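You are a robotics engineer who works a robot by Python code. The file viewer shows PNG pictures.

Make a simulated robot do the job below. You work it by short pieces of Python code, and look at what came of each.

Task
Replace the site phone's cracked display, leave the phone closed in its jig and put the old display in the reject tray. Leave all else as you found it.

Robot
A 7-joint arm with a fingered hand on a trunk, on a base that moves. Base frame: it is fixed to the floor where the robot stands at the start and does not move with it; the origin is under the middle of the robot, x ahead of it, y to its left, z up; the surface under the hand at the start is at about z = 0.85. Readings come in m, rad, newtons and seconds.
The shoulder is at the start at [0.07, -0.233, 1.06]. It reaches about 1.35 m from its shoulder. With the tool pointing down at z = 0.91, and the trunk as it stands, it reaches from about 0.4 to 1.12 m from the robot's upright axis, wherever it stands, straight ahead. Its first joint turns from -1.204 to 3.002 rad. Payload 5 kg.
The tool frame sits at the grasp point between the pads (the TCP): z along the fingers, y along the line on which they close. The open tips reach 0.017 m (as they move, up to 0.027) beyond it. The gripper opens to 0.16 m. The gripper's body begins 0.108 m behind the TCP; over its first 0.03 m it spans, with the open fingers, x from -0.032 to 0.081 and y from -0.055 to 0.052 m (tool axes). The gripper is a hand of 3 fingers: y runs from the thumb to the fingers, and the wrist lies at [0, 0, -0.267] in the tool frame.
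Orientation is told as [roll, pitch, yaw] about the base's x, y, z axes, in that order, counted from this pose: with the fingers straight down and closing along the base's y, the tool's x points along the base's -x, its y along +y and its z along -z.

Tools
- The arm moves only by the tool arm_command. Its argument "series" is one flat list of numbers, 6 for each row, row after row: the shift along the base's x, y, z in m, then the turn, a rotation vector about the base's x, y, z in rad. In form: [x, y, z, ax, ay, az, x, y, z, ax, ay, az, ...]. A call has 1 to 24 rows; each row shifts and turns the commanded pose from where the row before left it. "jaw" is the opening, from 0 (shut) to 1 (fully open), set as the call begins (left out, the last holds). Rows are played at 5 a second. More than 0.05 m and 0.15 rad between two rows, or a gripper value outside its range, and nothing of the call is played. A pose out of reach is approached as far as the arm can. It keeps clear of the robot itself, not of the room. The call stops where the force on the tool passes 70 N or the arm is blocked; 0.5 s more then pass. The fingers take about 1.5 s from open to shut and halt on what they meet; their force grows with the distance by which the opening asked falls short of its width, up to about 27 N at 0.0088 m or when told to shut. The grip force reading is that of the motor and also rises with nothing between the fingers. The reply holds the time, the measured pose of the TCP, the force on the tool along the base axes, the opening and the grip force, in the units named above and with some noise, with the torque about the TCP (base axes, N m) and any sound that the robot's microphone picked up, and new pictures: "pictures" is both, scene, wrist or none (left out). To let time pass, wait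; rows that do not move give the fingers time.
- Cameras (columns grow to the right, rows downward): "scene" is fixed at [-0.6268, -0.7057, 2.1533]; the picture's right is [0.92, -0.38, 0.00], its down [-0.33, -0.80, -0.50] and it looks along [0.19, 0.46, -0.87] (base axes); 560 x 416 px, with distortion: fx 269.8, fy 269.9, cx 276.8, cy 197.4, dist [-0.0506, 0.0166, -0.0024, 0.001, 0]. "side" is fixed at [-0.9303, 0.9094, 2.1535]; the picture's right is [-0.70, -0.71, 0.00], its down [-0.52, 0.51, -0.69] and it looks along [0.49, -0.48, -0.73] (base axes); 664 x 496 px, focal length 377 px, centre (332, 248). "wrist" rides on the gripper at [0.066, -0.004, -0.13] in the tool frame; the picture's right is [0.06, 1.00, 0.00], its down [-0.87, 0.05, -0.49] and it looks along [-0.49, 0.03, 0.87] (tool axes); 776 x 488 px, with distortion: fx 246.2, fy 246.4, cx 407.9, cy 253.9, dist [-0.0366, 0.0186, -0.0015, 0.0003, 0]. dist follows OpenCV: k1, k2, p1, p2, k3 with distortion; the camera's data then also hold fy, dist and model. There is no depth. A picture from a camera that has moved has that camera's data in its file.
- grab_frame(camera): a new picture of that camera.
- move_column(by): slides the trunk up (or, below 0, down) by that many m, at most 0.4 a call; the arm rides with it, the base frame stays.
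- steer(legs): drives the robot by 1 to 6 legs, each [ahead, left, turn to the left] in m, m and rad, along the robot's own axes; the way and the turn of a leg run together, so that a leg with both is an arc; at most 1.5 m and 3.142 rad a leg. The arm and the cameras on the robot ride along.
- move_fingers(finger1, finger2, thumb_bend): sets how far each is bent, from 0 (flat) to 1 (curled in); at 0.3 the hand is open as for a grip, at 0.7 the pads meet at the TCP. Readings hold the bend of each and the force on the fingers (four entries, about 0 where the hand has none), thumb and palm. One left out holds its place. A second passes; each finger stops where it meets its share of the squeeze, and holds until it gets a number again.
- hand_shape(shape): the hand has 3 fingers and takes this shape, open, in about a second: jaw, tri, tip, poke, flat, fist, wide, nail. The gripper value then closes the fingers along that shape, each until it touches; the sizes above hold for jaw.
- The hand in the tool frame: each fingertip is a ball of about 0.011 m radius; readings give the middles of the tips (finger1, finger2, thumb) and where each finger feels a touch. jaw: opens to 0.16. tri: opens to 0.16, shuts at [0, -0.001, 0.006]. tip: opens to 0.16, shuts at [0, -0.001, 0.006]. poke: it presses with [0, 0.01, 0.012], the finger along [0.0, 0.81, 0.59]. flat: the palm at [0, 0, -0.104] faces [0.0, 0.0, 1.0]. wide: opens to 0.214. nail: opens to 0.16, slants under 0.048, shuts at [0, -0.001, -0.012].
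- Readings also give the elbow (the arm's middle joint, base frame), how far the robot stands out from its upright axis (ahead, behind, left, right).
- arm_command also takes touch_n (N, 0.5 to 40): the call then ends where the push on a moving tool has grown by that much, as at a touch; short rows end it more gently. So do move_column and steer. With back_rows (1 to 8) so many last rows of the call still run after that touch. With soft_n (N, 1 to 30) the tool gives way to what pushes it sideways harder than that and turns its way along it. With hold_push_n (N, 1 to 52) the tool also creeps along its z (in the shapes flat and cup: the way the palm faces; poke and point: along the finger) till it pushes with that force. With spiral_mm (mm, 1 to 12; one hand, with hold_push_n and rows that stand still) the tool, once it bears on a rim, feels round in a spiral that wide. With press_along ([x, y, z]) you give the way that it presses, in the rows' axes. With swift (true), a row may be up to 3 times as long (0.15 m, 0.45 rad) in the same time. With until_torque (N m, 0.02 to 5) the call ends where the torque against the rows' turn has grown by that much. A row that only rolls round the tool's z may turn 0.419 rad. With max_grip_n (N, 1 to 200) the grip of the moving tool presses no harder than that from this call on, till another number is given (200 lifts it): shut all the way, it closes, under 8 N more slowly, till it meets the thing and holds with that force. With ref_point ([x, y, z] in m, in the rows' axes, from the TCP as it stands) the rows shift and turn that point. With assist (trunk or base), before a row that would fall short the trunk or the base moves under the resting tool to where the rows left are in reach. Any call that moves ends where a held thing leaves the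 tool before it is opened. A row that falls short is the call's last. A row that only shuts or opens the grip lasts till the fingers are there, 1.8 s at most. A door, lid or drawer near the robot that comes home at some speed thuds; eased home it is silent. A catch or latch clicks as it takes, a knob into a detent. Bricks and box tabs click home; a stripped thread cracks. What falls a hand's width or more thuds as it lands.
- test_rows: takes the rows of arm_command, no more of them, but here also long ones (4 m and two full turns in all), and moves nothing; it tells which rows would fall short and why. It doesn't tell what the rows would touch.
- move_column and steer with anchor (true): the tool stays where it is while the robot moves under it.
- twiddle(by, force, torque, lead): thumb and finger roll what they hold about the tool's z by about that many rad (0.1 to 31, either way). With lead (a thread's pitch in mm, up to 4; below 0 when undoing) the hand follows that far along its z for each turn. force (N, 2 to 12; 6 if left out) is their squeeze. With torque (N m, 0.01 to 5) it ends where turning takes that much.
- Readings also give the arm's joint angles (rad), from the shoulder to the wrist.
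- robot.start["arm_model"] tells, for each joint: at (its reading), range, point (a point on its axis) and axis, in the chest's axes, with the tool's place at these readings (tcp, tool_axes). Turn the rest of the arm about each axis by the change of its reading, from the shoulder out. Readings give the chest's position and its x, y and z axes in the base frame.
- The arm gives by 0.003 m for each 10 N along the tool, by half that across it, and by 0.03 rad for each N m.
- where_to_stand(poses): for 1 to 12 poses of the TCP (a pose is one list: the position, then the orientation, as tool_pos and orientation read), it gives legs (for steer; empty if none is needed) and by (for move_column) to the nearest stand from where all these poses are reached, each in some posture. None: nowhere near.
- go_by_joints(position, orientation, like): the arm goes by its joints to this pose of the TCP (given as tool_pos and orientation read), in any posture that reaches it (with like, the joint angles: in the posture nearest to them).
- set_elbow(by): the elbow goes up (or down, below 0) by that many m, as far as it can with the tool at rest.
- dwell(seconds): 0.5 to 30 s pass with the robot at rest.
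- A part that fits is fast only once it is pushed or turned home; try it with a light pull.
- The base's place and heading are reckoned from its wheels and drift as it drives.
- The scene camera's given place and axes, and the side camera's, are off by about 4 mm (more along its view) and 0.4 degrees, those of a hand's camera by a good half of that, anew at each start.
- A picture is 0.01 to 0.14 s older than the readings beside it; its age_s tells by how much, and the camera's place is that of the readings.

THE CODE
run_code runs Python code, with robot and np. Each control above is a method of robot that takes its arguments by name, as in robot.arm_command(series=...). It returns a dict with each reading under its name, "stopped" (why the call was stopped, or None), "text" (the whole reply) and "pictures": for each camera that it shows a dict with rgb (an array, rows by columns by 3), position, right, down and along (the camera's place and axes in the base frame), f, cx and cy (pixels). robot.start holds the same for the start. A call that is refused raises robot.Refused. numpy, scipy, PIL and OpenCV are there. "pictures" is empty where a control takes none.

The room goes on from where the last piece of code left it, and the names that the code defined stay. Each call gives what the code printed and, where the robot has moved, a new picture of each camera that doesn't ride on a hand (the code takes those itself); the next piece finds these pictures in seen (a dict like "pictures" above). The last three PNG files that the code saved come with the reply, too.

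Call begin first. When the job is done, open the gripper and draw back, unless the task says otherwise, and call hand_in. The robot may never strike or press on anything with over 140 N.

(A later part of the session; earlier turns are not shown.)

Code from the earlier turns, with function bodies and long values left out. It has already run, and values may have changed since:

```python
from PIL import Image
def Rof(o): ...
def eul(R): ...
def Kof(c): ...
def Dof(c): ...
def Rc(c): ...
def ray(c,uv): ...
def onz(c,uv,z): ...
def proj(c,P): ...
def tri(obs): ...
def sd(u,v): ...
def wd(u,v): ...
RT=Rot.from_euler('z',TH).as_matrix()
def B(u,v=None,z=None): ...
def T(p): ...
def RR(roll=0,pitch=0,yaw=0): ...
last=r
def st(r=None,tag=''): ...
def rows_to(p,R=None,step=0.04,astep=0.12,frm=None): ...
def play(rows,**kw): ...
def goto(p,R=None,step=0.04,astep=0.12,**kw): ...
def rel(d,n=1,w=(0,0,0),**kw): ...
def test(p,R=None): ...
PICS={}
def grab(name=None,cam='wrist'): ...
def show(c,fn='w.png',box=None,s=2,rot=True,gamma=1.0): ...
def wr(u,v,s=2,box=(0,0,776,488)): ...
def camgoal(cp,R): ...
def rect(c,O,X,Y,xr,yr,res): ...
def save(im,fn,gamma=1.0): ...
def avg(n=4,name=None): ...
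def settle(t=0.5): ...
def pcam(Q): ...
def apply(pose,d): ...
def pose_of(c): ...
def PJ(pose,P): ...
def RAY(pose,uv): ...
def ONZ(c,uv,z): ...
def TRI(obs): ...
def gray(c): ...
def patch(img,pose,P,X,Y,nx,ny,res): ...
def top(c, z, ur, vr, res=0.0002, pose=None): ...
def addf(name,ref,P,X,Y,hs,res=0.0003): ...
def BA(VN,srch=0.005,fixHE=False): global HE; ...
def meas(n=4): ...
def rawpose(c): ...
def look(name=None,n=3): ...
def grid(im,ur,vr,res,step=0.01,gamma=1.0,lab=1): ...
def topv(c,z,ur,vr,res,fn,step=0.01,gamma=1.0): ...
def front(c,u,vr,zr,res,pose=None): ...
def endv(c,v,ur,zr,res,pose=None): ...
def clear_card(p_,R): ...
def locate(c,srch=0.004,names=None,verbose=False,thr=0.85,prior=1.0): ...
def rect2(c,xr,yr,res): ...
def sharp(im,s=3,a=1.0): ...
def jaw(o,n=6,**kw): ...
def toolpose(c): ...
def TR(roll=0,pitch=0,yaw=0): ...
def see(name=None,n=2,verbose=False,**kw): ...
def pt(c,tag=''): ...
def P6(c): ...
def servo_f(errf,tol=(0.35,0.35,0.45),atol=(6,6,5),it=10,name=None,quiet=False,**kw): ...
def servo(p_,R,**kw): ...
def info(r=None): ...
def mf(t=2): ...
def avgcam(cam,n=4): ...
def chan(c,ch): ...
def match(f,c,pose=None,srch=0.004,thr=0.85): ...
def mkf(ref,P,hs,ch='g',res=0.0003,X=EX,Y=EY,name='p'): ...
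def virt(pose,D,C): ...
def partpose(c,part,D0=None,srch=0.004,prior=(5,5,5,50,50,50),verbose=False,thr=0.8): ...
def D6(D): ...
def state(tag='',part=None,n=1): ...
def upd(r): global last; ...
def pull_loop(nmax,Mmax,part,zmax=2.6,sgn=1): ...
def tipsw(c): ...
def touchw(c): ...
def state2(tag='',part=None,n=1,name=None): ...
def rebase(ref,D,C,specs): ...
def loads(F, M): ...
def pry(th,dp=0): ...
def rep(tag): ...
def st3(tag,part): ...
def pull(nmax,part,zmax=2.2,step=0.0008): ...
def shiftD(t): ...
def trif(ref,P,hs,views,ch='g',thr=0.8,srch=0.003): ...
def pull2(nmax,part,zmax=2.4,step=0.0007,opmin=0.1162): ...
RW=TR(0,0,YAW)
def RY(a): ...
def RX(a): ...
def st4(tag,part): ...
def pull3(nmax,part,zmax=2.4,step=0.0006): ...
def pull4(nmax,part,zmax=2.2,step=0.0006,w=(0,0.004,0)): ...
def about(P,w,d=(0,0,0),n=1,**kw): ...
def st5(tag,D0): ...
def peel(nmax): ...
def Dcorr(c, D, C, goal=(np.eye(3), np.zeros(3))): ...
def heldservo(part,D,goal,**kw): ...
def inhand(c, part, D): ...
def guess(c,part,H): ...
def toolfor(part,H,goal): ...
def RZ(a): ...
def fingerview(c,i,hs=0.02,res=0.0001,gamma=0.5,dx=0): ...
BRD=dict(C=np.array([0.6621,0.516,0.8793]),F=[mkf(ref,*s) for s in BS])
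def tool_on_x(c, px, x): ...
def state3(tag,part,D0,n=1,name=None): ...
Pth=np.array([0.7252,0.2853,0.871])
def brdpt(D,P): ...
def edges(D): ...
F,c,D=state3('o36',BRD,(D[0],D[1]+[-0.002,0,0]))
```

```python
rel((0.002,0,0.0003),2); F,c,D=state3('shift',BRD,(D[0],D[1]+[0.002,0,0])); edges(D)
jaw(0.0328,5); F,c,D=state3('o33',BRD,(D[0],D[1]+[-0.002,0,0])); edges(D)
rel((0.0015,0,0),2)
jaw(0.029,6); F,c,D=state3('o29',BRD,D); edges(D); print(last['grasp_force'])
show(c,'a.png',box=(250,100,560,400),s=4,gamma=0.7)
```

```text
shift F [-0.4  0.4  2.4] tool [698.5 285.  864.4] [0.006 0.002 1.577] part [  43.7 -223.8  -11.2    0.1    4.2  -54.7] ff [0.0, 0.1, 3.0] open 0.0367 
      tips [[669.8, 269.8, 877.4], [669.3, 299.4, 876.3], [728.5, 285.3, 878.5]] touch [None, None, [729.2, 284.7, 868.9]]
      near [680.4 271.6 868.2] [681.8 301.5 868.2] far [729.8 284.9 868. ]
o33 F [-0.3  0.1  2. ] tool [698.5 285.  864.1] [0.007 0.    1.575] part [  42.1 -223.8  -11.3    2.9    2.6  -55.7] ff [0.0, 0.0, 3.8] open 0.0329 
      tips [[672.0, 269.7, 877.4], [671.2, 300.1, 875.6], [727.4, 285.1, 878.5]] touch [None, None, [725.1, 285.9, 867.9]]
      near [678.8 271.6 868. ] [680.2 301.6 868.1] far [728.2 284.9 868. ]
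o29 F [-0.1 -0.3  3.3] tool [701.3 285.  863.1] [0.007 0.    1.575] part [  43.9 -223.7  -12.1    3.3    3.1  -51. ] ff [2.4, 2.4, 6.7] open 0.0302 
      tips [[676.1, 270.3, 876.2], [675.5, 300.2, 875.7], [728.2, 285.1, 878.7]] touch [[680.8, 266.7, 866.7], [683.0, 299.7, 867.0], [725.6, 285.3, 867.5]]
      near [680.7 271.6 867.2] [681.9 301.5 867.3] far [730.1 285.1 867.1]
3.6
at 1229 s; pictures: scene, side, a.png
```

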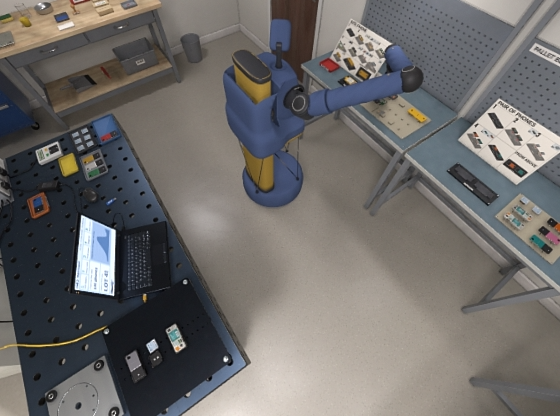

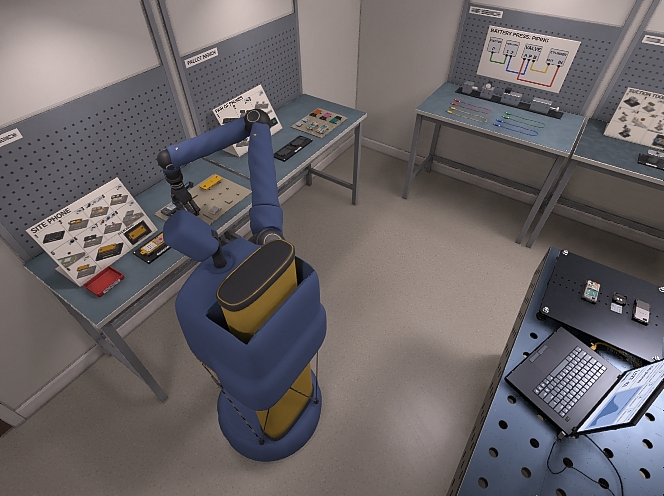

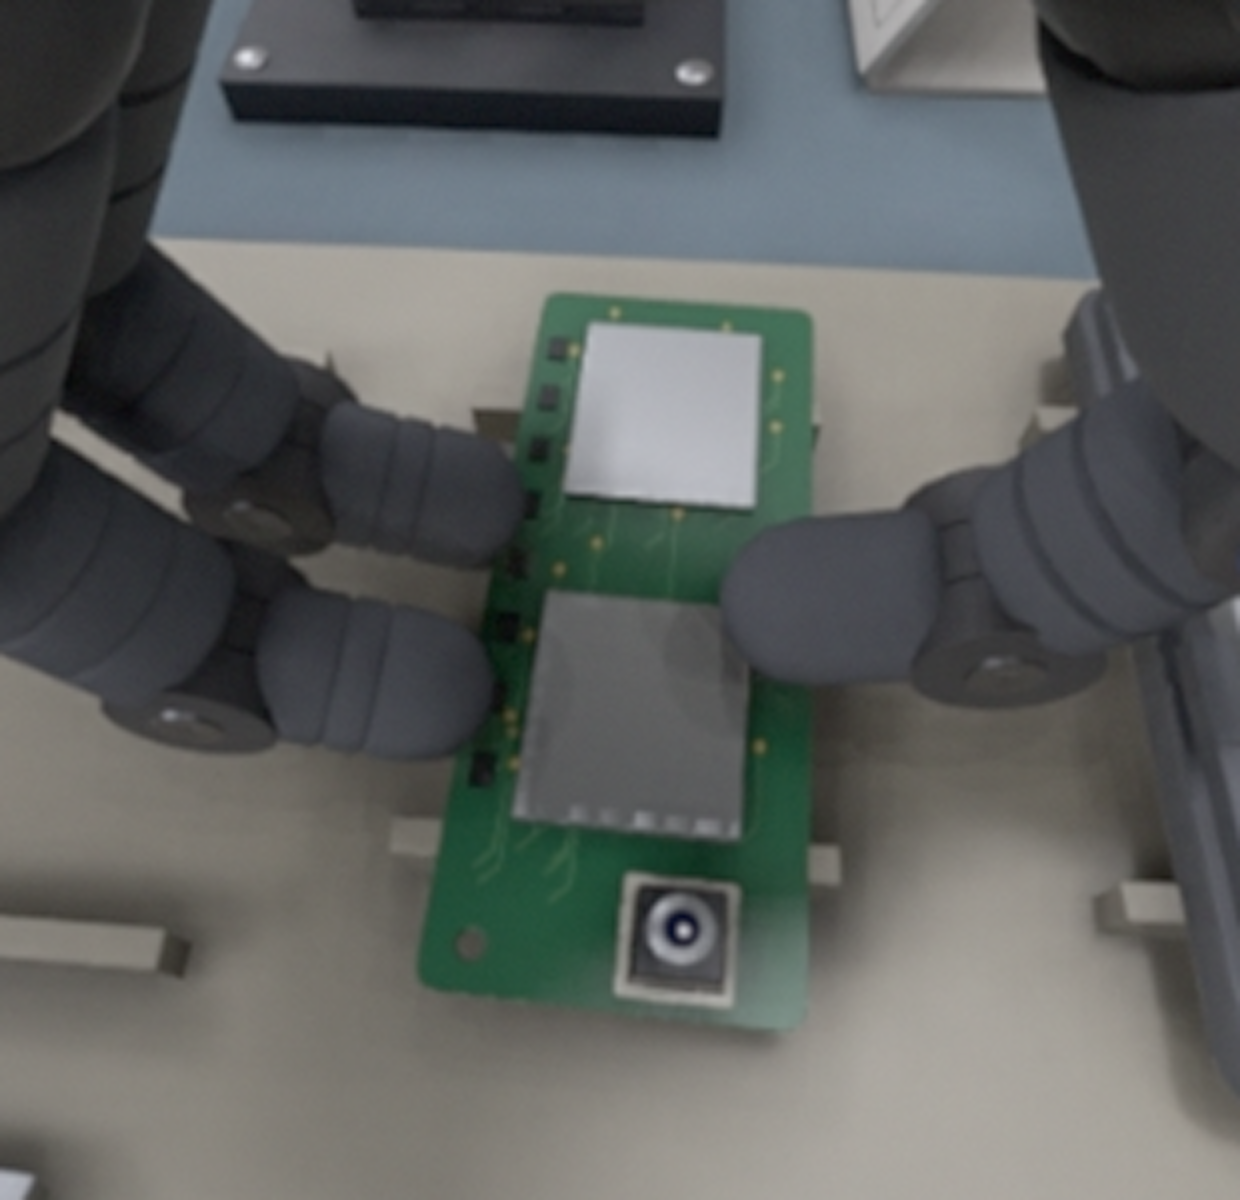

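```python
rel((-0.002,0,0.0010),2); F,c,D=state3('up',BRD,(D[0],D[1]+[-0.002,0,0])); edges(D)
jaw(0.0255,6); F,c,D=state3('o25',BRD,D); edges(D); print(last['grasp_force'],T(last['moment']))
for i in range(8):
    tp=tipsw(c)[2]*1e-3
    about(np.array([tp[0],tp[1],0.868]),(0,-0.016,0),(0,0,0),1); F,c,D=state3('roll%d'%i,BRD,D); edges(D); print('      M',np.round(T(last['moment']),2))
    if F[2]>7: break
```

```text
up F [-0.3  0.  -0.1] tool [697.9 285.8 863.9] [0.008 0.002 1.576] part [  40.6 -222.9  -11.6   -1.5    2.1  -52.3] ff [1.9, 2.6, 4.5] open 0.029 
      tips [[672.7, 271.1, 877.2], [673.9, 301.3, 877.6], [724.4, 286.4, 877.2]] touch [[676.9, 267.8, 866.5], [679.0, 299.6, 867.1], [722.2, 282.8, 868.6]]
      near [677.4 272.4 867.8] [678.6 302.4 867.7] far [726.7 285.8 867.7]
o25 F [ 0.1 -0.2  0.2] tool [697.8 284.5 864.9] [0.001 0.006 1.575] part [  40.5 -224.1  -10.6   -3.9  -11.4  -50. ] ff [3.5, 4.2, 7.6] open 0.0282 
      tips [[672.6, 269.2, 877.7], [674.3, 299.2, 876.1], [724.3, 284.1, 879.2]] touch [[677.7, 267.4, 867.7], [679.3, 297.6, 868.0], [720.7, 282.9, 869.9]]
      near [677.3 271.1 868.5] [678.5 301.1 868.4] far [726.6 284.7 869. ]
5.1 [ 0.0196 -0.004  -0.01  ]
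roll0 F [-0.6  0.2  1.6] tool [697.  284.9 865.3] [-0.008  0.002  1.576] part [  39.7 -223.8  -10.     0.1  -13.   -48.8] ff [4.3, 4.0, 8.9] open 0.0283 
      tips [[671.7, 269.5, 877.8], [672.8, 300.0, 877.7], [722.7, 285.5, 880.0]] touch [[677.5, 268.0, 867.6], [678.3, 299.4, 868.4], [719.9, 282.9, 870.9]]
      near [676.6 271.4 869. ] [677.7 301.4 869. ] far [725.9 285.  869.6]
      M [ 0.01  0.03 -0.01]
roll1 F [-0.1 -0.3  1.6] tool [697.7 285.4 865.8] [-0.023  0.003  1.576] part [  40.4 -223.3   -9.4   -0.2  -25.8  -48.3] ff [4.7, 4.2, 10.1] open 0.0285 
      tips [[672.2, 270.0, 877.9], [673.3, 300.5, 877.8], [723.0, 285.7, 879.8]] touch [[677.5, 268.6, 868.4], [679.2, 299.3, 867.6], [720.5, 282.3, 870.9]]
      near [677.2 271.9 869.3] [678.4 301.9 869.3] far [726.5 285.5 870.6]
      M [0.06 0.02 0.04]
roll2 F [-1.4  0.4  4.2] tool [697.8 285.2 865.2] [-0.04   0.004  1.575] part [  40.4 -223.6   -9.7   -0.9  -38.4  -49.3] ff [5.6, 4.5, 11.8] open 0.0289 
      tips [[672.1, 269.8, 876.9], [673.2, 300.3, 876.8], [722.9, 285.4, 879.6]] touch [[678.0, 268.1, 867.9], [678.1, 299.5, 868.5], [721.1, 282.0, 871.6]]
      near [677.2 271.6 868.7] [678.4 301.6 868.7] far [726.5 285.2 870.5]
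      M [-0.    0.08  0.03]
roll3 F [ 0.1 -0.1  5.9] tool [697.5 284.8 865.2] [-0.056  0.004  1.575] part [  40.3 -223.9   -9.5    0.7  -47.4  -49.2] ff [6.1, 4.7, 15.3] open 0.0294 
      tips [[671.7, 269.4, 876.6], [672.8, 299.9, 876.5], [722.4, 285.1, 880.1]] touch [[678.2, 268.0, 868.5], [678.2, 298.9, 867.6], [721.1, 281.5, 871.0]]
      near [677.1 271.3 868.6] [678.3 301.3 868.7] far [726.4 284.9 871. ]
      M [0.01 0.12 0.01]
roll4 F [-1.2  0.5  7.7] tool [697.9 284.8 865.4] [-0.07   0.003  1.575] part [  40.6 -223.9   -9.2    1.5  -58.5  -48.7] ff [6.7, 4.9, 16.8] open 0.0292 
      tips [[671.9, 269.4, 876.3], [673.0, 299.9, 876.3], [722.6, 285.1, 880.5]] touch [[678.2, 268.5, 868.1], [678.5, 298.3, 868.2], [721.2, 281.3, 871.7]]
      near [677.5 271.3 868.6] [678.7 301.3 868.7] far [726.8 284.9 871.5]
      M [ 0.05  0.15 -0.01]
at 1241 s; pictures: scene, side
```

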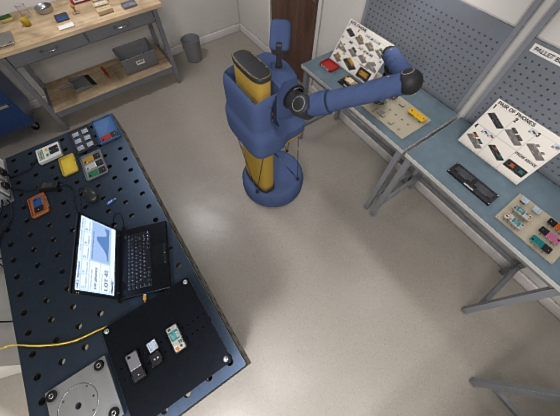

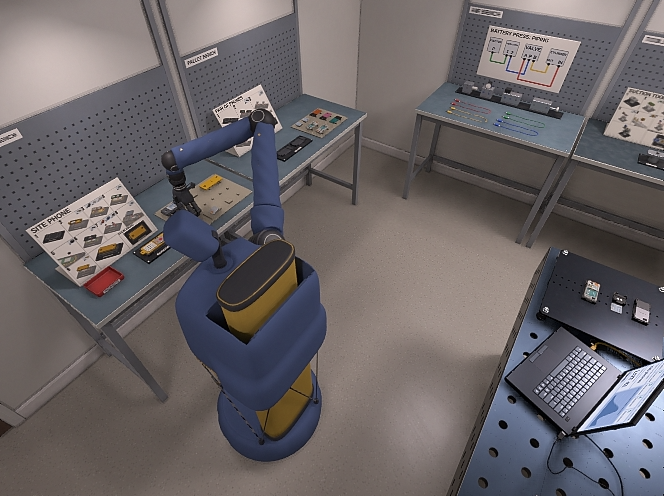

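```python
about(np.array([0.678,0.285,0.8685]),(0,0.04,0),(0,0,-0.0005),3); F,c,D=state3('back',BRD,D); edges(D); print('      M',np.round(T(last['moment']),2))
rel((0.002,0,0),2); F,c,D=state3('pre',BRD,D); edges(D)
o=last['opening']+0.0035
play([list(B((0.0009,0,0)))+[0,0,0]]*2+[[0]*6]*3,jaw=o/0.16); F,c,D=state3('open',BRD,D); edges(D)
```

```text
back F [-0.6 -0.1  5.8] tool [698.1 285.7 865. ] [-0.032  0.003  1.574] part [  40.9 -223.    -9.8    0.7  -22.3  -49.6] ff [6.2, 4.8, 15.3] open 0.0292 
      tips [[672.5, 270.3, 877.0], [673.6, 300.9, 876.9], [723.3, 285.7, 880.5]] touch [[677.3, 270.5, 868.1], [679.2, 300.1, 868.3], [721.9, 282.7, 870.8]]
      near [677.8 272.2 869. ] [679.  302.2 869. ] far [727.1 285.8 870.1]
      M [0.01 0.1  0.01]
pre F [-2.  -0.7  6.4] tool [700.  286.2 864.9] [-0.032  0.004  1.574] part [  42.8 -222.5   -9.8   -0.7  -24.3  -49.5] ff [6.6, 5.0, 14.7] open 0.0292 
      tips [[674.4, 270.9, 876.8], [675.5, 301.4, 876.7], [725.2, 286.3, 880.3]] touch [[680.0, 270.3, 868.4], [680.8, 300.4, 867.6], [723.9, 283.4, 871.1]]
      near [679.6 272.7 868.9] [680.8 302.7 868.9] far [728.9 286.3 870. ]
open F [-0.8  0.6  3.1] tool [702.5 285.1 862.8] [-0.041  0.006  1.573] part [  45.9 -223.7  -10.8    0.2    0.4  -43.6] ff [0.0, 0.2, 9.0] open 0.0334 
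      tips [[673.6, 270.0, 874.5], [675.9, 300.7, 874.7], [729.6, 285.4, 878.8]] touch [None, None, [729.2, 283.9, 868.0]]
      near [682.8 271.4 868.5] [683.8 301.3 868.6] far [732.1 285.2 868.5]
at 1248 s; pictures: scene, side
```

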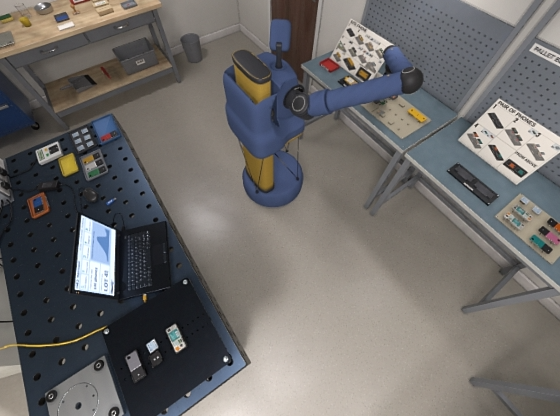

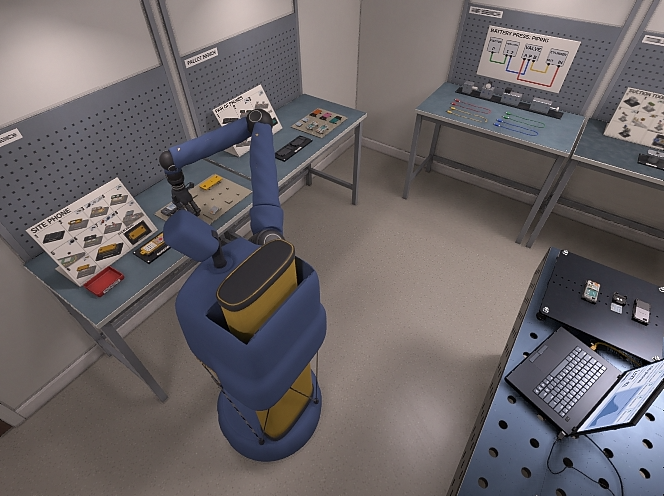

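```python
rel((-0.003,0,0),3); D=(D[0],D[1]+[-0.003,0,0]); F,c,D=state3('shift',BRD,D); edges(D)
for i in range(3):
    tp=tipsw(c)[2]*1e-3
    about(np.array([tp[0],tp[1],0.879]),(0,0.03,0),(0,0,-0.0003),2); F,c,D=state3('roll%d'%i,BRD,D); edges(D)
```

```text
shift F [1.7 0.2 4. ] tool [700.1 284.9 862.4] [-0.041  0.005  1.573] part [  43.5 -223.9  -11.4   -0.     3.4  -49.7] ff [0.5, 0.0, 10.8] open 0.0327 
      tips [[673.0, 269.9, 874.1], [673.4, 300.5, 874.4], [727.7, 285.8, 877.5]] touch [[680.7, 270.0, 867.6], None, [726.2, 282.9, 868.5]]
      near [680.3 271.3 868. ] [681.5 301.3 868. ] far [729.6 284.9 867.8]
roll0 F [ 1.4 -0.1  4.4] tool [699.1 284.5 862.4] [-0.01   0.003  1.572] part [  42.6 -224.4  -11.5   -0.3   14.2  -49.7] ff [0.0, 0.0, 11.0] open 0.0325 
      tips [[672.4, 269.5, 874.9], [672.8, 300.1, 875.2], [727.0, 284.3, 877.7]] touch [None, None, [724.0, 283.7, 867.6]]
      near [679.4 270.9 868.1] [680.6 300.8 868.1] far [728.8 284.4 867.4]
roll1 F [ 0.4 -0.9  4.9] tool [698.2 284.8 864.2] [0.013 0.003 1.572] part [  42.  -224.   -10.7   -0.1   21.   -48.7] ff [0.1, 0.0, 13.8] open 0.0326 
      tips [[671.8, 269.8, 877.3], [672.3, 300.4, 877.6], [726.5, 285.5, 877.2]] touch [None, None, [722.8, 284.1, 868.0]]
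      near [678.9 271.2 869.1] [680.  301.2 869.1] far [728.2 284.8 868.1]
roll2 F [-0.5 -0.4  6. ] tool [699.3 286.6 864.9] [0.047 0.006 1.571] part [  43.  -222.2   -9.8    2.4   65.8  -49.4] ff [0.0, 0.0, 13.9] open 0.0327 
      tips [[673.3, 271.7, 878.9], [673.8, 302.3, 879.1], [728.4, 286.8, 878.5]] touch [None, None, [724.8, 284.0, 867.4]]
      near [679.9 273.1 871.1] [681.  303.  871.1] far [729.1 286.6 867.9]
at 1256 s; pictures: scene, side
```

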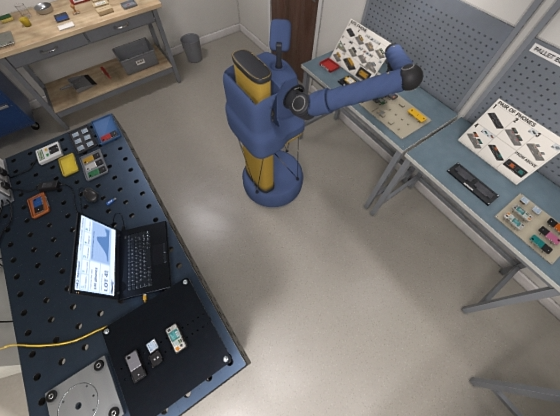

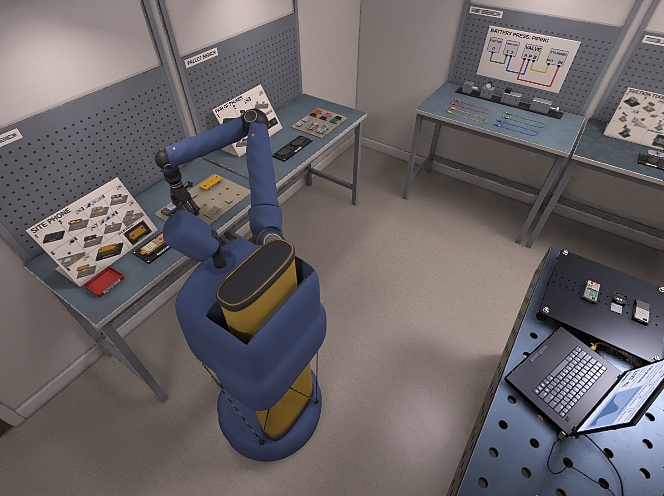

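```python
tp=tipsw(c)[2]*1e-3
about(np.array([tp[0],tp[1],0.879]),(0,-0.05,0),(-0.002,0,0.0018),4); D=(RZ(-0.05),D[1]+[-0.002,0,-0.001]); F,c,D=state3('level',BRD,D); edges(D)
TO=np.array([0.025,0.033,0.040,0.048,0.052,0.058,0.066,0.080]); TY=np.array([-0.024,-0.028,-0.032,-0.0357,-0.038,-0.0413,-0.045,-0.052]); TZ=np.array([-0.0145,-0.0145,-0.0142,-0.013,-0.0099,-0.0052,0.0004,0.005])
def openstep(o0,o1,D,ut=0.7255):
    dy=np.interp(o1,TO,TY)-np.interp(o0,TO,TY); dz=np.interp(o1,TO,TZ)-np.interp(o0,TO,TZ)
    tp=tipsw(PICS['_l'])[2]*1e-3
    rel((dy+np.clip(ut-tp[0],-0.001,0.001)*0.7,0,dz),2); jaw(o1,4)
    F,c,D=state3('o%.1f'%(o1*1e3),BRD,D,name='_l'); edges(D)
    for i in range(3):
        if F[2]<2.2: break
        rel((0,0,0.0007),1); F,c,D=state3('  ease',BRD,D,name='_l'); edges(D)
    return F,c,D
PICS['_l']=c; oo=0.0327
for o1 in (0.038,0.043,0.048,0.0515):
    F,c,D=openstep(oo,o1,D); oo=o1
show(c,'a.png',box=(250,100,560,400),s=4,gamma=0.7)
```

```text
level F [0.4 0.1 1. ] tool [695.8 285.8 863.7] [0.003 0.001 1.569] part [  39.5 -223.   -10.5    0.2   33.6  -53. ] ff [0.2, 0.0, 10.2] open 0.0325 
      tips [[669.3, 270.9, 876.5], [669.8, 301.5, 876.8], [724.0, 285.9, 878.5]] touch [None, None, [721.5, 284.7, 867.6]]
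      near [676.3 272.4 869.6] [677.5 302.3 869.6] far [725.6 285.8 868. ]
o38.0 F [-0.  -0.3 -0.4] tool [694.3 284.9 864.6] [0.003 0.001 1.569] part [  40.5 -223.9   -9.8   -9.2   36.2  -54.2] ff [0.1, 0.0, 8.8] open 0.0375 
      tips [[665.7, 270.0, 878.6], [665.6, 299.2, 877.3], [724.2, 284.6, 878.3]] touch [None, None, [722.6, 285.1, 868.3]]
      near [677.2 271.5 870.6] [678.5 301.4 870.3] far [726.6 284.8 868.7]
o43.0 F [-0.   0.4  0.3] tool [691.6 284.7 865.5] [0.004 0.    1.569] part [  41.5 -223.9  -10.7    0.8    5.9  -64.6] ff [0.0, 0.0, 9.2] open 0.0423 
      tips [[659.6, 269.9, 878.0], [659.8, 299.1, 878.5], [725.6, 284.7, 878.4]] touch [None, None, [724.7, 282.0, 868.1]]
      near [678.1 271.7 868.7] [679.7 301.7 868.8] far [727.6 284.5 868.5]
o48.0 F [ 0.1 -0.4  1.3] tool [689.2 284.6 865.7] [ 0.003 -0.     1.569] part [  41.9 -224.1  -11.2   -0.5    0.7  -59.2] ff [0.1, 0.0, 16.4] open 0.0483 
      tips [[655.0, 269.5, 878.5], [654.9, 300.0, 878.6], [724.2, 283.7, 877.6]] touch [None, None, [725.9, 281.5, 868.6]]
      near [678.6 271.3 868.2] [680.1 301.3 868.1] far [728.  284.4 868.1]
o51.5 F [-0.6  0.   0.6] tool [688.9 285.3 867.9] [0.002 0.003 1.569] part [  43.9 -223.5  -11.6   -2.5    2.2  -55.3] ff [0.1, 0.0, 0.4] open 0.0519 
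      tips [[652.4, 270.4, 877.6], [652.3, 299.9, 878.2], [727.0, 285.1, 879.8]] touch [None, None, [720.6, 284.1, 868.9]]
      near [680.6 271.9 867.8] [682.  301.9 867.8] far [730.  285.2 867.7]
at 1270 s; pictures: scene, side, a.png
```

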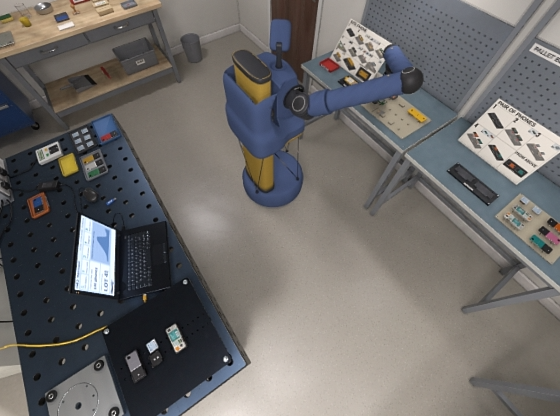

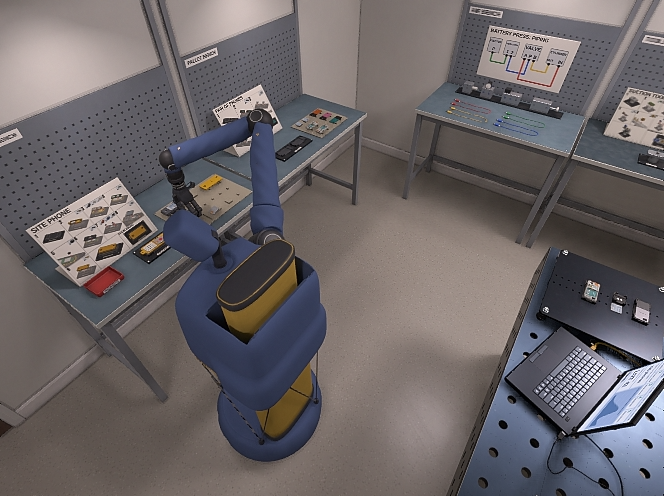

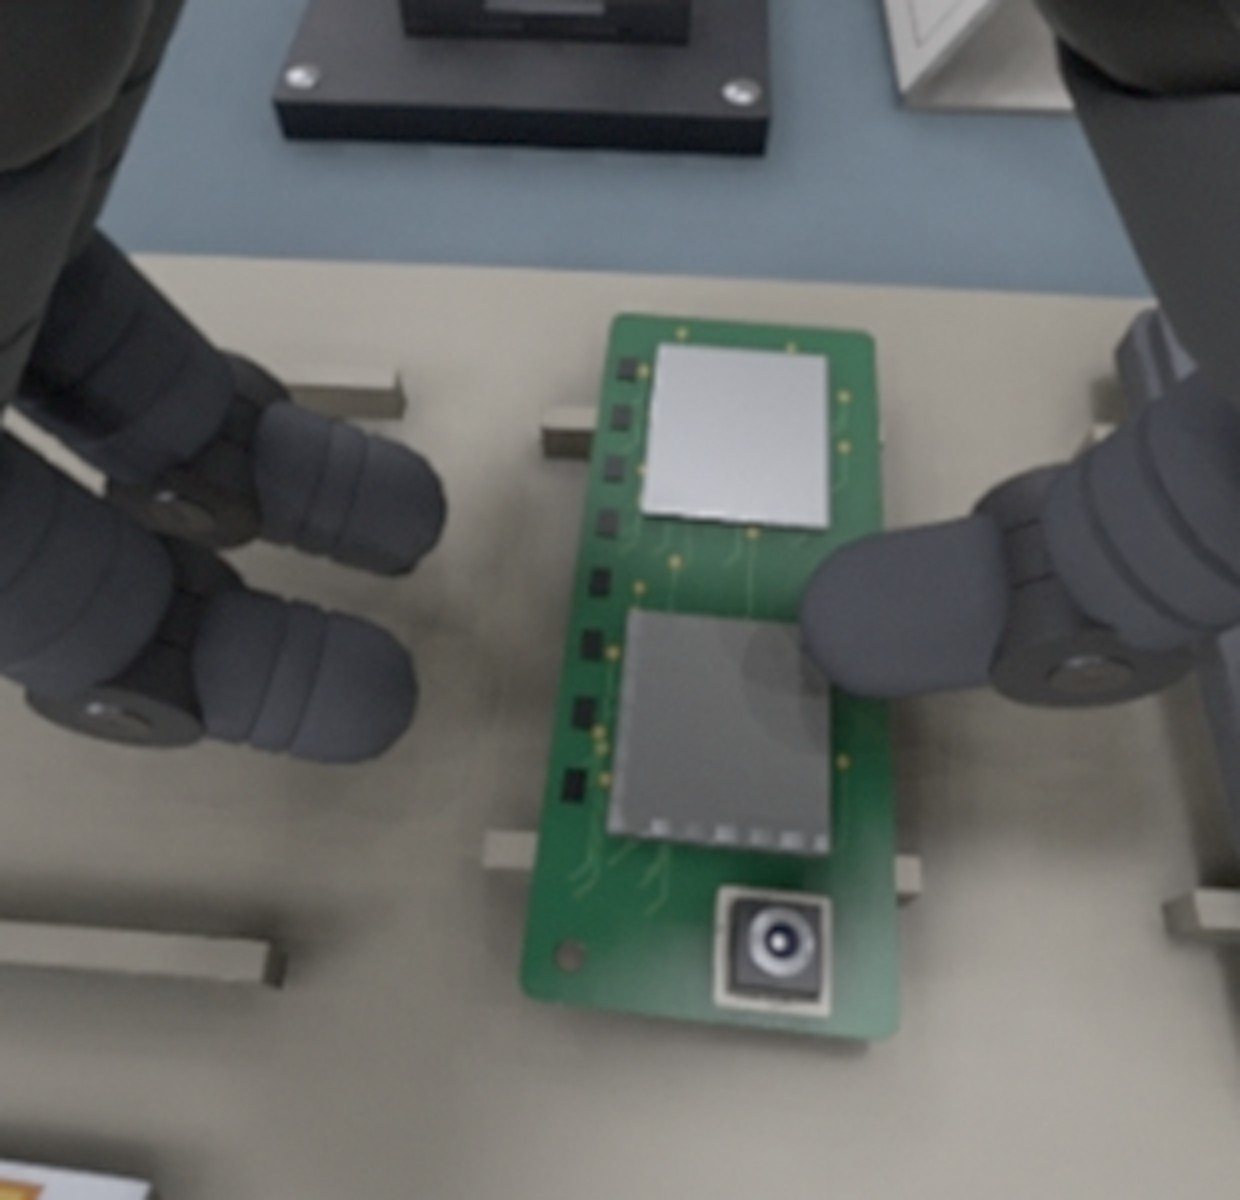

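```python
rel((0,0,0.002),2); F,c,D=state3('up',BRD,D); edges(D)
rel((0,0,0.003),2); F,c,D=state3('up',BRD,D); edges(D)
if D[1][2]<-0.0098:
    rel((0.008,0,0.025),4); F,c,D=state3('clear',BRD,D,n=4,name='brd_rest'); edges(D); DB=D
    show(c,'a.png',s=2,gamma=0.8)
```

```text
up F [-0.3  0.1  0. ] tool [689.1 285.6 869.9] [0.003 0.002 1.57 ] part [  43.4 -223.4  -10.5   -1.3  -32.3  -55.8] ff [0.1, 0.0, 0.8] open 0.0514 
      tips [[652.6, 270.6, 879.6], [652.4, 300.1, 880.2], [726.4, 285.6, 881.4]] touch [None, None, [719.7, 285.3, 868.0]]
      near [680.1 272.  868. ] [681.5 302.  868. ] far [729.5 285.3 869.6]
up F [ 0.1 -0.5 -0.2] tool [689.1 286.  871.6] [0.003 0.001 1.569] part [  44.  -222.9   -9.8    2.7  -74.8  -56.1] ff [0.0, 0.1, 1.3] open 0.0515 
      tips [[652.6, 271.1, 881.3], [652.5, 300.6, 882.0], [726.6, 285.8, 883.3]] touch [None, None, [722.9, 285.3, 871.2]]
      near [680.8 272.5 867.6] [682.2 302.4 867.7] far [730.1 285.7 871.3]
clear F [-0.2  0.  -0.3] tool [696.5 286.2 897.5] [0.002 0.002 1.569] part [  43.9 -223.4  -11.4   -3.3   -0.1  -58.2] ff [0.0, 0.0, 0.0] open 0.0516 
      tips [[659.9, 271.3, 907.2], [659.8, 300.8, 907.8], [734.0, 286.1, 909.3]] touch []
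      near [680.5 272.1 867.9] [682.  302.  867.8] far [730.  285.2 867.9]
at 1277 s; pictures: scene, side, a.png
```

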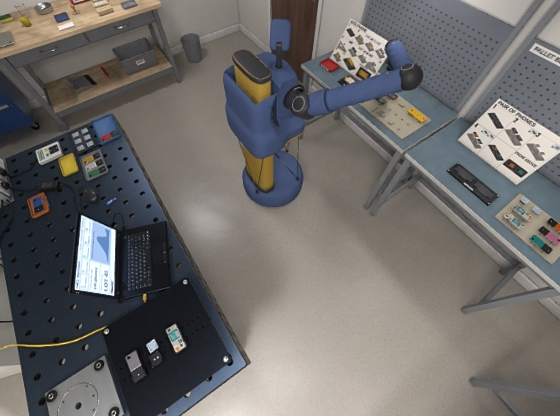

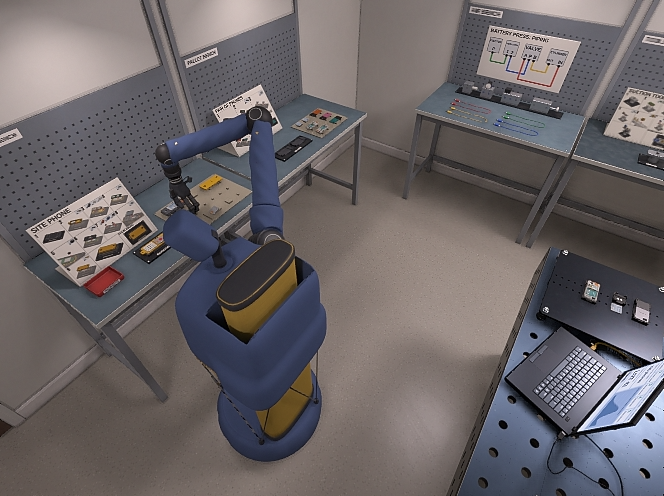

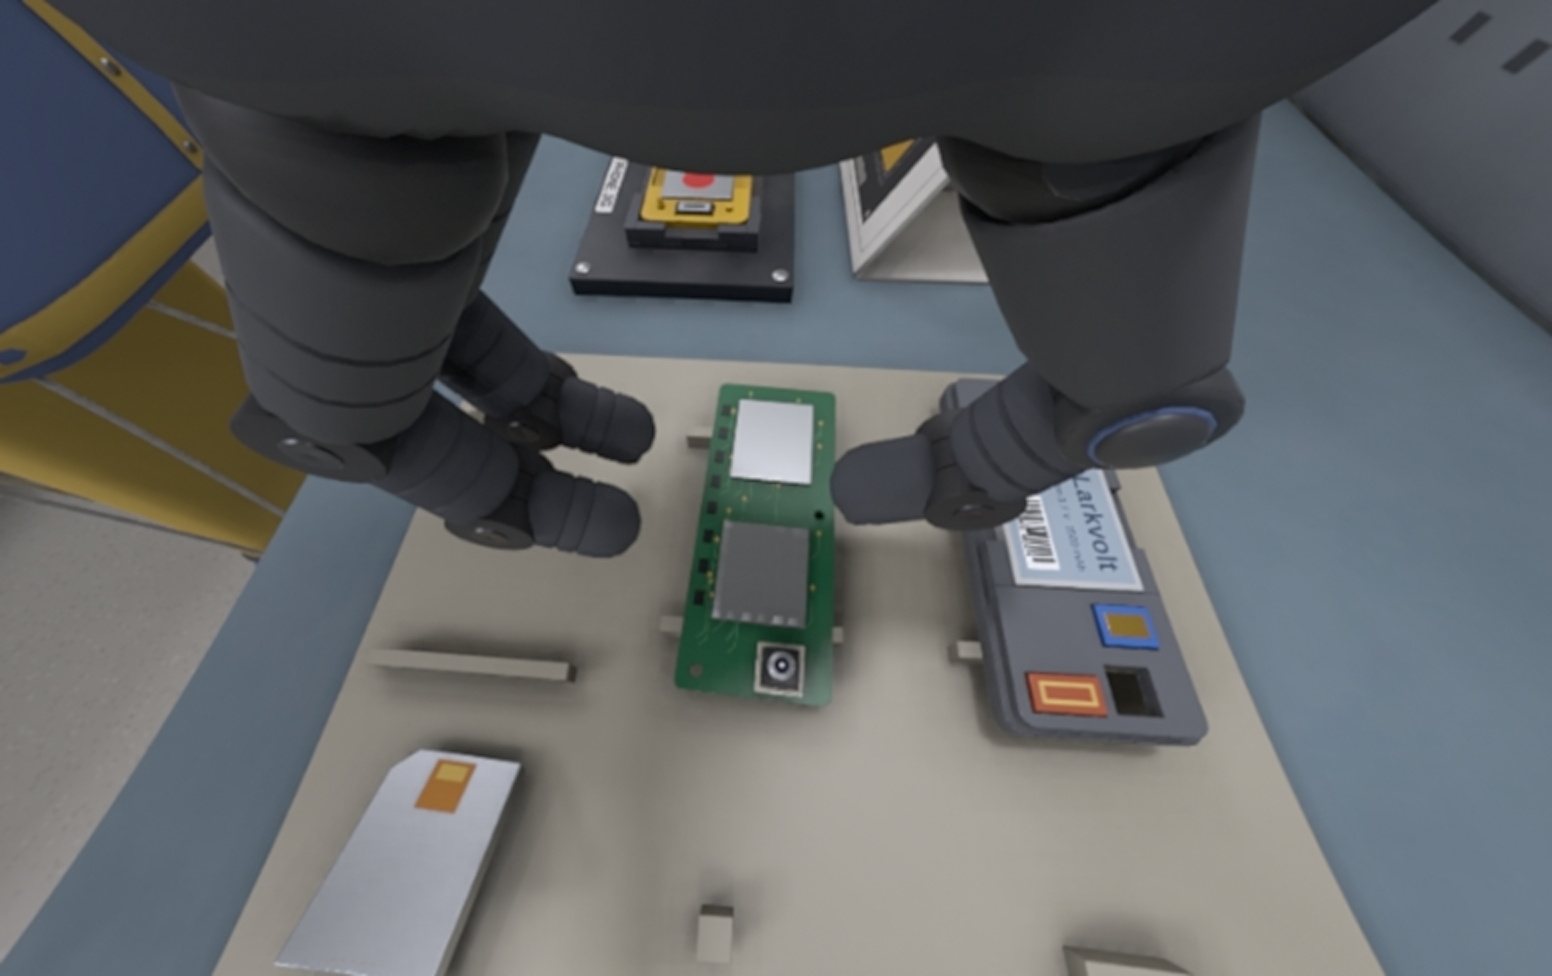

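```python
goto((0.66,0.45,0.95),RT@RW)
upd(robot.hand_shape(shape='wide'))
DV=[]
for k,(p,R) in enumerate([((0.6427,0.5004,0.9366),RR(0,0,np.pi/2)),((0.6427,0.5697,0.9342),RR(0,0,np.pi/2)),((0.6427,0.4987,0.943),RR(0,0,0.8)),((0.692,0.505,0.918),RR(0,0,0)),((0.6602,0.505,0.9203),RR(0,-0.75,0))]):
    r=goto(p,R); assert not r['stopped']
    DV.append(see('d%d'%k,n=6,verbose=True))
goto((0.68,0.505,0.93),RR(0,0,0))
topv(PICS['d3'],0.877,(0.62,0.71),(0.44,0.60),0.00012,'a.png',gamma=0.8)
topv(PICS['d1'],0.877,(0.62,0.71),(0.44,0.60),0.00012,'b.png',gamma=0.8)
show(PICS['d4'],'c.png',box=(280,100,560,240),s=5,gamma=0.8)
```

```text
loc n 8 med 0.06 d [-0.48 -0.19 -0.13 -0.09 -0.8  -0.77] sd [0.27 0.27 0.2  1.15 1.15 0.95] ['lab', 'sFL', 'sFR', 'sNL', 'sNR']
loc n 6 med 0.08 d [-0.01 -0.09 -0.13  0.33  0.54 -0.33] sd [0.27 0.28 0.24 1.24 1.2  1.08] ['lab', 'sFL', 'sNL']
loc n 8 med 0.1 d [-0.67 -0.27  0.32  0.29 -1.17 -0.35] sd [0.27 0.28 0.24 1.19 1.14 1.04] ['lab', 'sFL', 'sFR', 'sNL', 'sNR']
loc n 8 med 0.05 d [-0.23 -0.38 -0.32  0.48 -0.33  0.22] sd [0.23 0.23 0.18 1.24 1.02 0.86] ['lab', 'sFL', 'sFR', 'sNL', 'sNR']
loc n 9 med 0.15 d [-0.54 -0.44  0.08  0.86  0.63 -0.69] sd [0.17 0.16 0.09 0.8  0.92 0.87] ['card', 'lab', 'sFL', 'sFR']
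at 1290 s; pictures: scene, side, a.png, b.png, c.png
```

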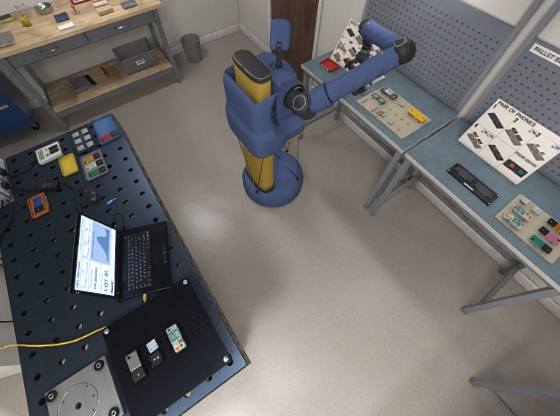

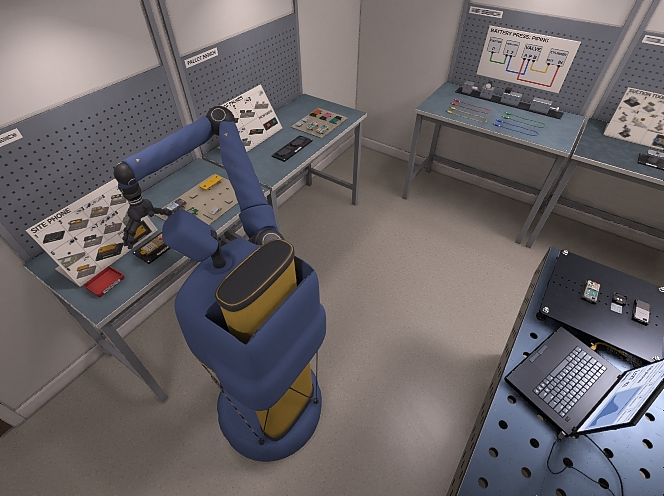

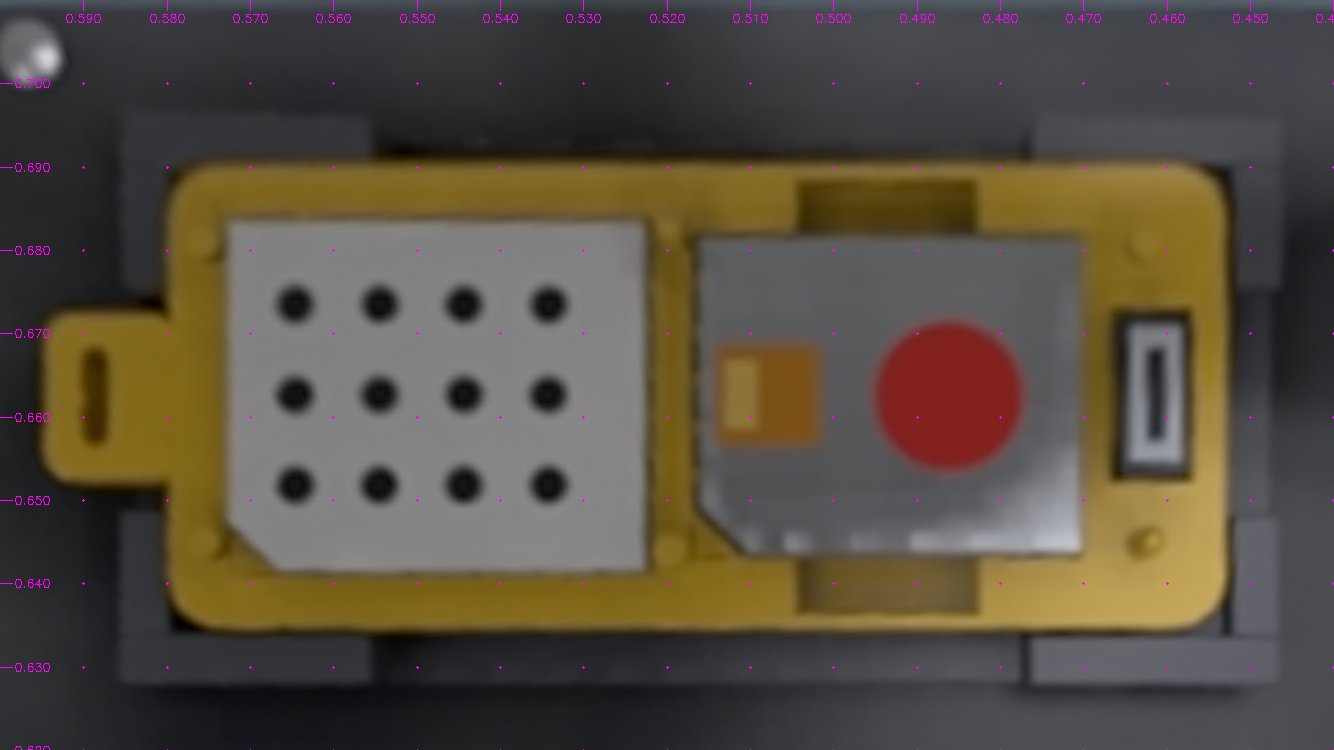

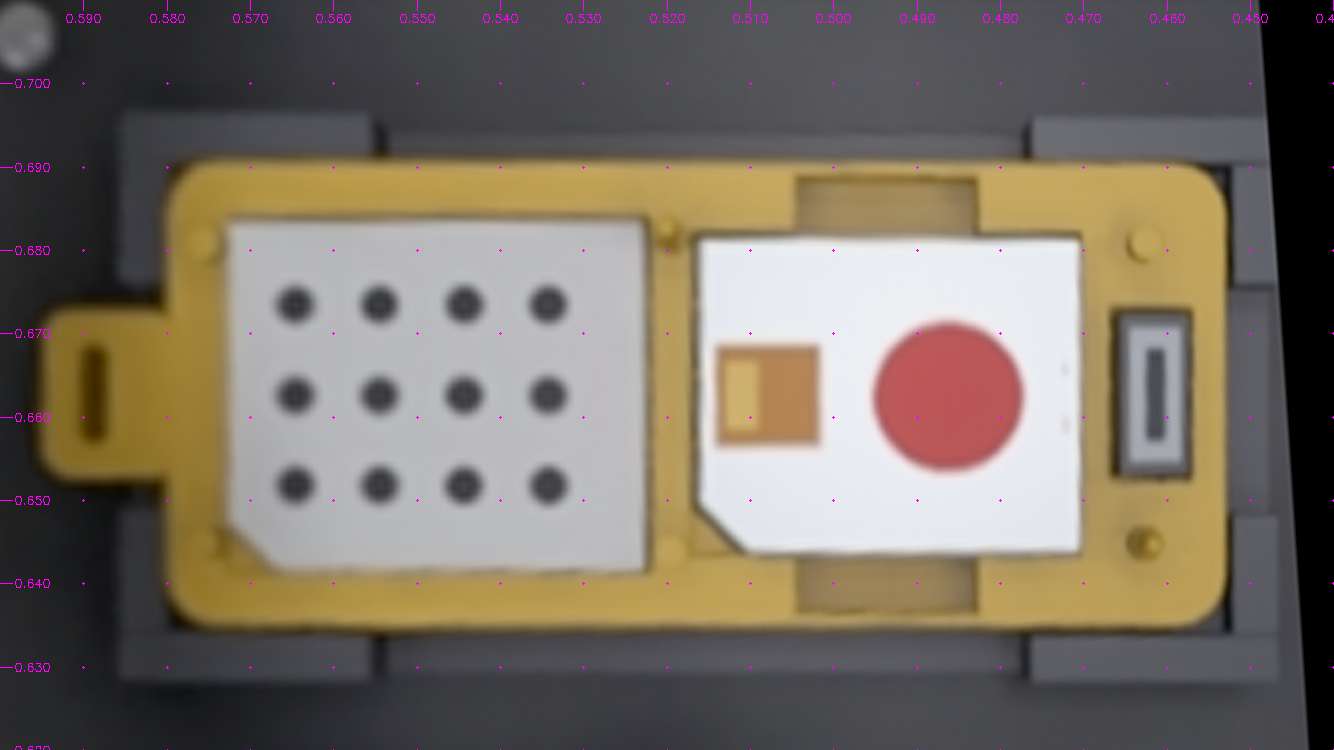

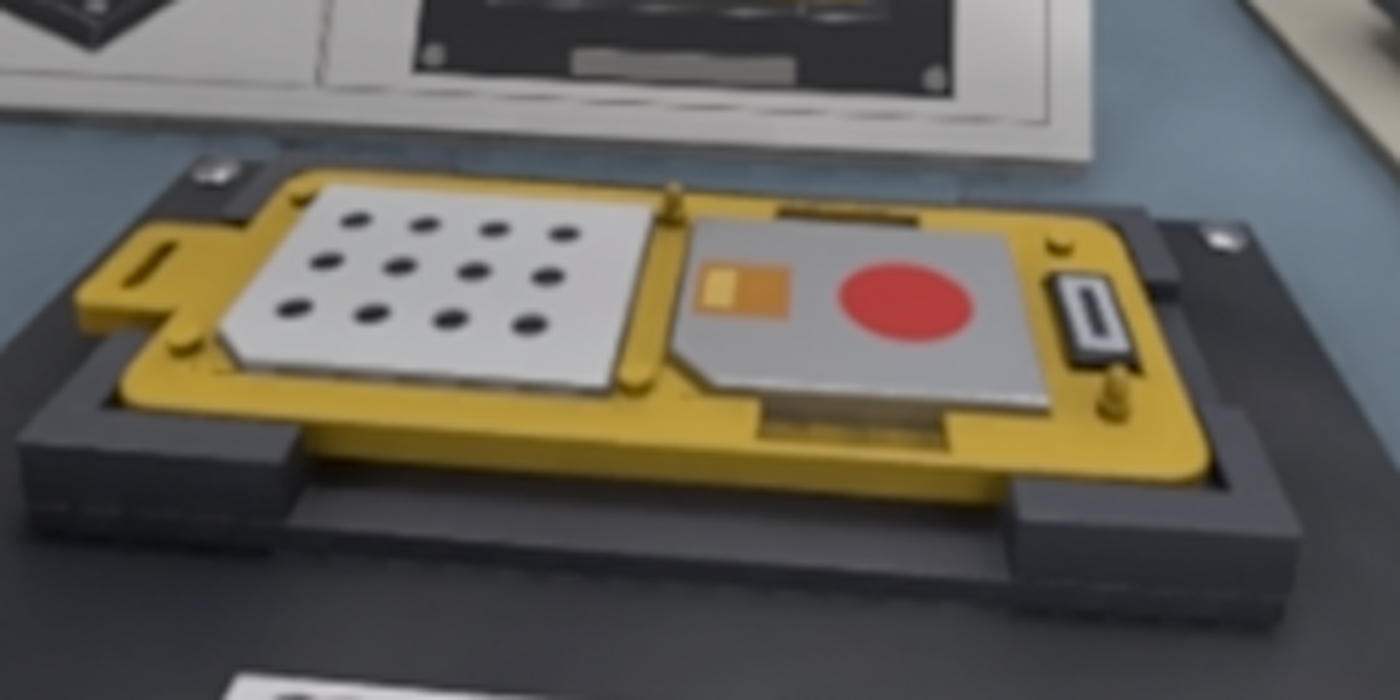

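```python
ref=PICS['d1']; views=DV
print('dots'); KD=[]
for u in (0.6735,0.6626,0.6518):
    for v in (0.5646,0.5545,0.5443,0.5342):
        KD.append(trif(ref,(u,v,0.877),0.0036,views,thr=0.85,srch=0.002))
print('red, tab')
trif(ref,(0.6625,0.4862,0.877),0.0105,views,ch='gr',thr=0.85,srch=0.002)
trif(ref,(0.6626,0.508,0.877),0.0075,views,ch='y',thr=0.85,srch=0.002)
print('display corners')
for P in [(0.6815,0.516,0.877),(0.6815,0.4703,0.877),(0.6438,0.4703,0.877)]:
    trif(ref,P,0.0022,views,ch='y',thr=0.85,srch=0.002)
print('cutout outer corners')
for P in [(0.6887,0.5044,0.8757),(0.6887,0.4827,0.8757),(0.6366,0.5044,0.8757),(0.6366,0.4827,0.8757)]:
    trif(ref,P,0.0017,views,ch='g',thr=0.8,srch=0.0015)
print('ear'); trif(ref,(0.6627,0.4617,0.877),0.004,views,thr=0.8,srch=0.002)
print('tab'); trif(ref,(0.6625,0.5887,0.8757),0.006,views,thr=0.8,srch=0.002)
im=front(PICS['d4'],0.6437,(0.455,0.53),(0.866,0.886),0.00006); Image.fromarray(np.clip(255*(np.clip(im,0,255)/255)**0.7,0,255).astype(np.uint8)).save('a.png')
```

```text
dots
[673.47 564.36 877.54] [0.1  0.03 0.08 0.04 0.11]
[673.42 554.24 877.53] [0.15 0.07 0.08 0.09 0.07]
[673.34 544.21 877.56] [0.12 0.1  0.07 0.09 0.06]
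[673.36 533.95 877.56] [0.23 0.11 0.05 0.1  0.08]
[662.63 564.32 877.62] [0.14 0.05 0.08 0.04 0.03]
[662.58 554.26 877.62] [0.11 0.05 0.06 0.01 0.06]
[662.57 544.07 877.65] [0.12 0.09 0.09 0.03 0.07]
[662.57 534.   877.61] [0.14 0.1  0.07 0.03 0.09]
[651.78 564.3  877.57] [0.14 0.04 0.04 0.06 0.06]
[651.7  554.33 877.58] [0.11 0.09 0.02 0.08 0.04]
[651.73 544.06 877.62] [0.16 0.13 0.06 0.02 0.12]
[651.74 534.05 877.66] [0.08 0.06 0.03 0.04 0.09]
red, tab
[662.28 486.22 877.69] [0.26 0.21 0.16 0.05 0.05]
[662.35 507.88 877.76] [0.31 0.24 0.04 0.18 0.15]
display corners
[681.52 515.46 877.43] [0.82 0.1  0.13 0.05 0.52]
[681.52 470.05 877.67] [0.81 0.17 0.4  0.14 0.26]
[643.91 470.18 876.82] [0.26 0.1  0.14 0.24 0.15]
cutout outer corners
[687.52 503.9  875.01] [2.02 1.07 0.12 0.85 0.55]
[688.65 483.12 874.69] [1.12 0.18 0.21 0.53 0.23]
[637.35 504.37 875.71] [1.08 0.1  0.6  0.58 0.37]
[636.51 482.89 875.62] [0.39 0.4  0.15 0.19 0.37]
ear
[662.67 461.72 877.75] [0.31 0.99 0.11 1.35 0.14]
tab
[662.7  588.6  875.13] [0.43 0.03 0.15 0.07 0.26]
at 1290 s; pictures: a.png
```

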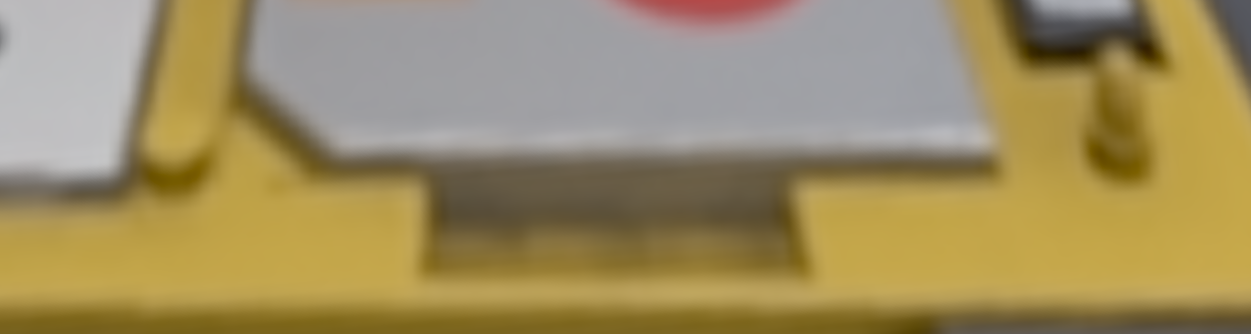

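```python
upd(robot.hand_shape(shape='nail')); jaw(0.044,6)
goto((0.66,0.52,0.97),RT@RW)
p=np.array([0.665,0.76,0.97]); print(clear_card(p,RT@RW))
r=goto(p,RT@RW); print(r['stopped'])
c=see('tray0',n=3,verbose=True); show(c,'a.png',s=2)
r=goto((0.655,0.80,0.95),RT@RW); c=see('tray1',n=3,verbose=True)
topv(PICS['tray0'],0.875,(0.58,0.76),(0.66,0.90),0.00025,'b.png'); topv(PICS['tray1'],0.875,(0.58,0.76),(0.66,0.90),0.00025,'c.png')
```

```text
0.01060347918688287
None
loc n 2 med 1.81 d [ 0.81  0.54  0.86 -0.37  2.15 -1.07] sd [0.42 0.29 0.36 1.41 1.27 1.34] ['card']
at 1302 s; pictures: scene, side, a.png, b.png, c.png
```

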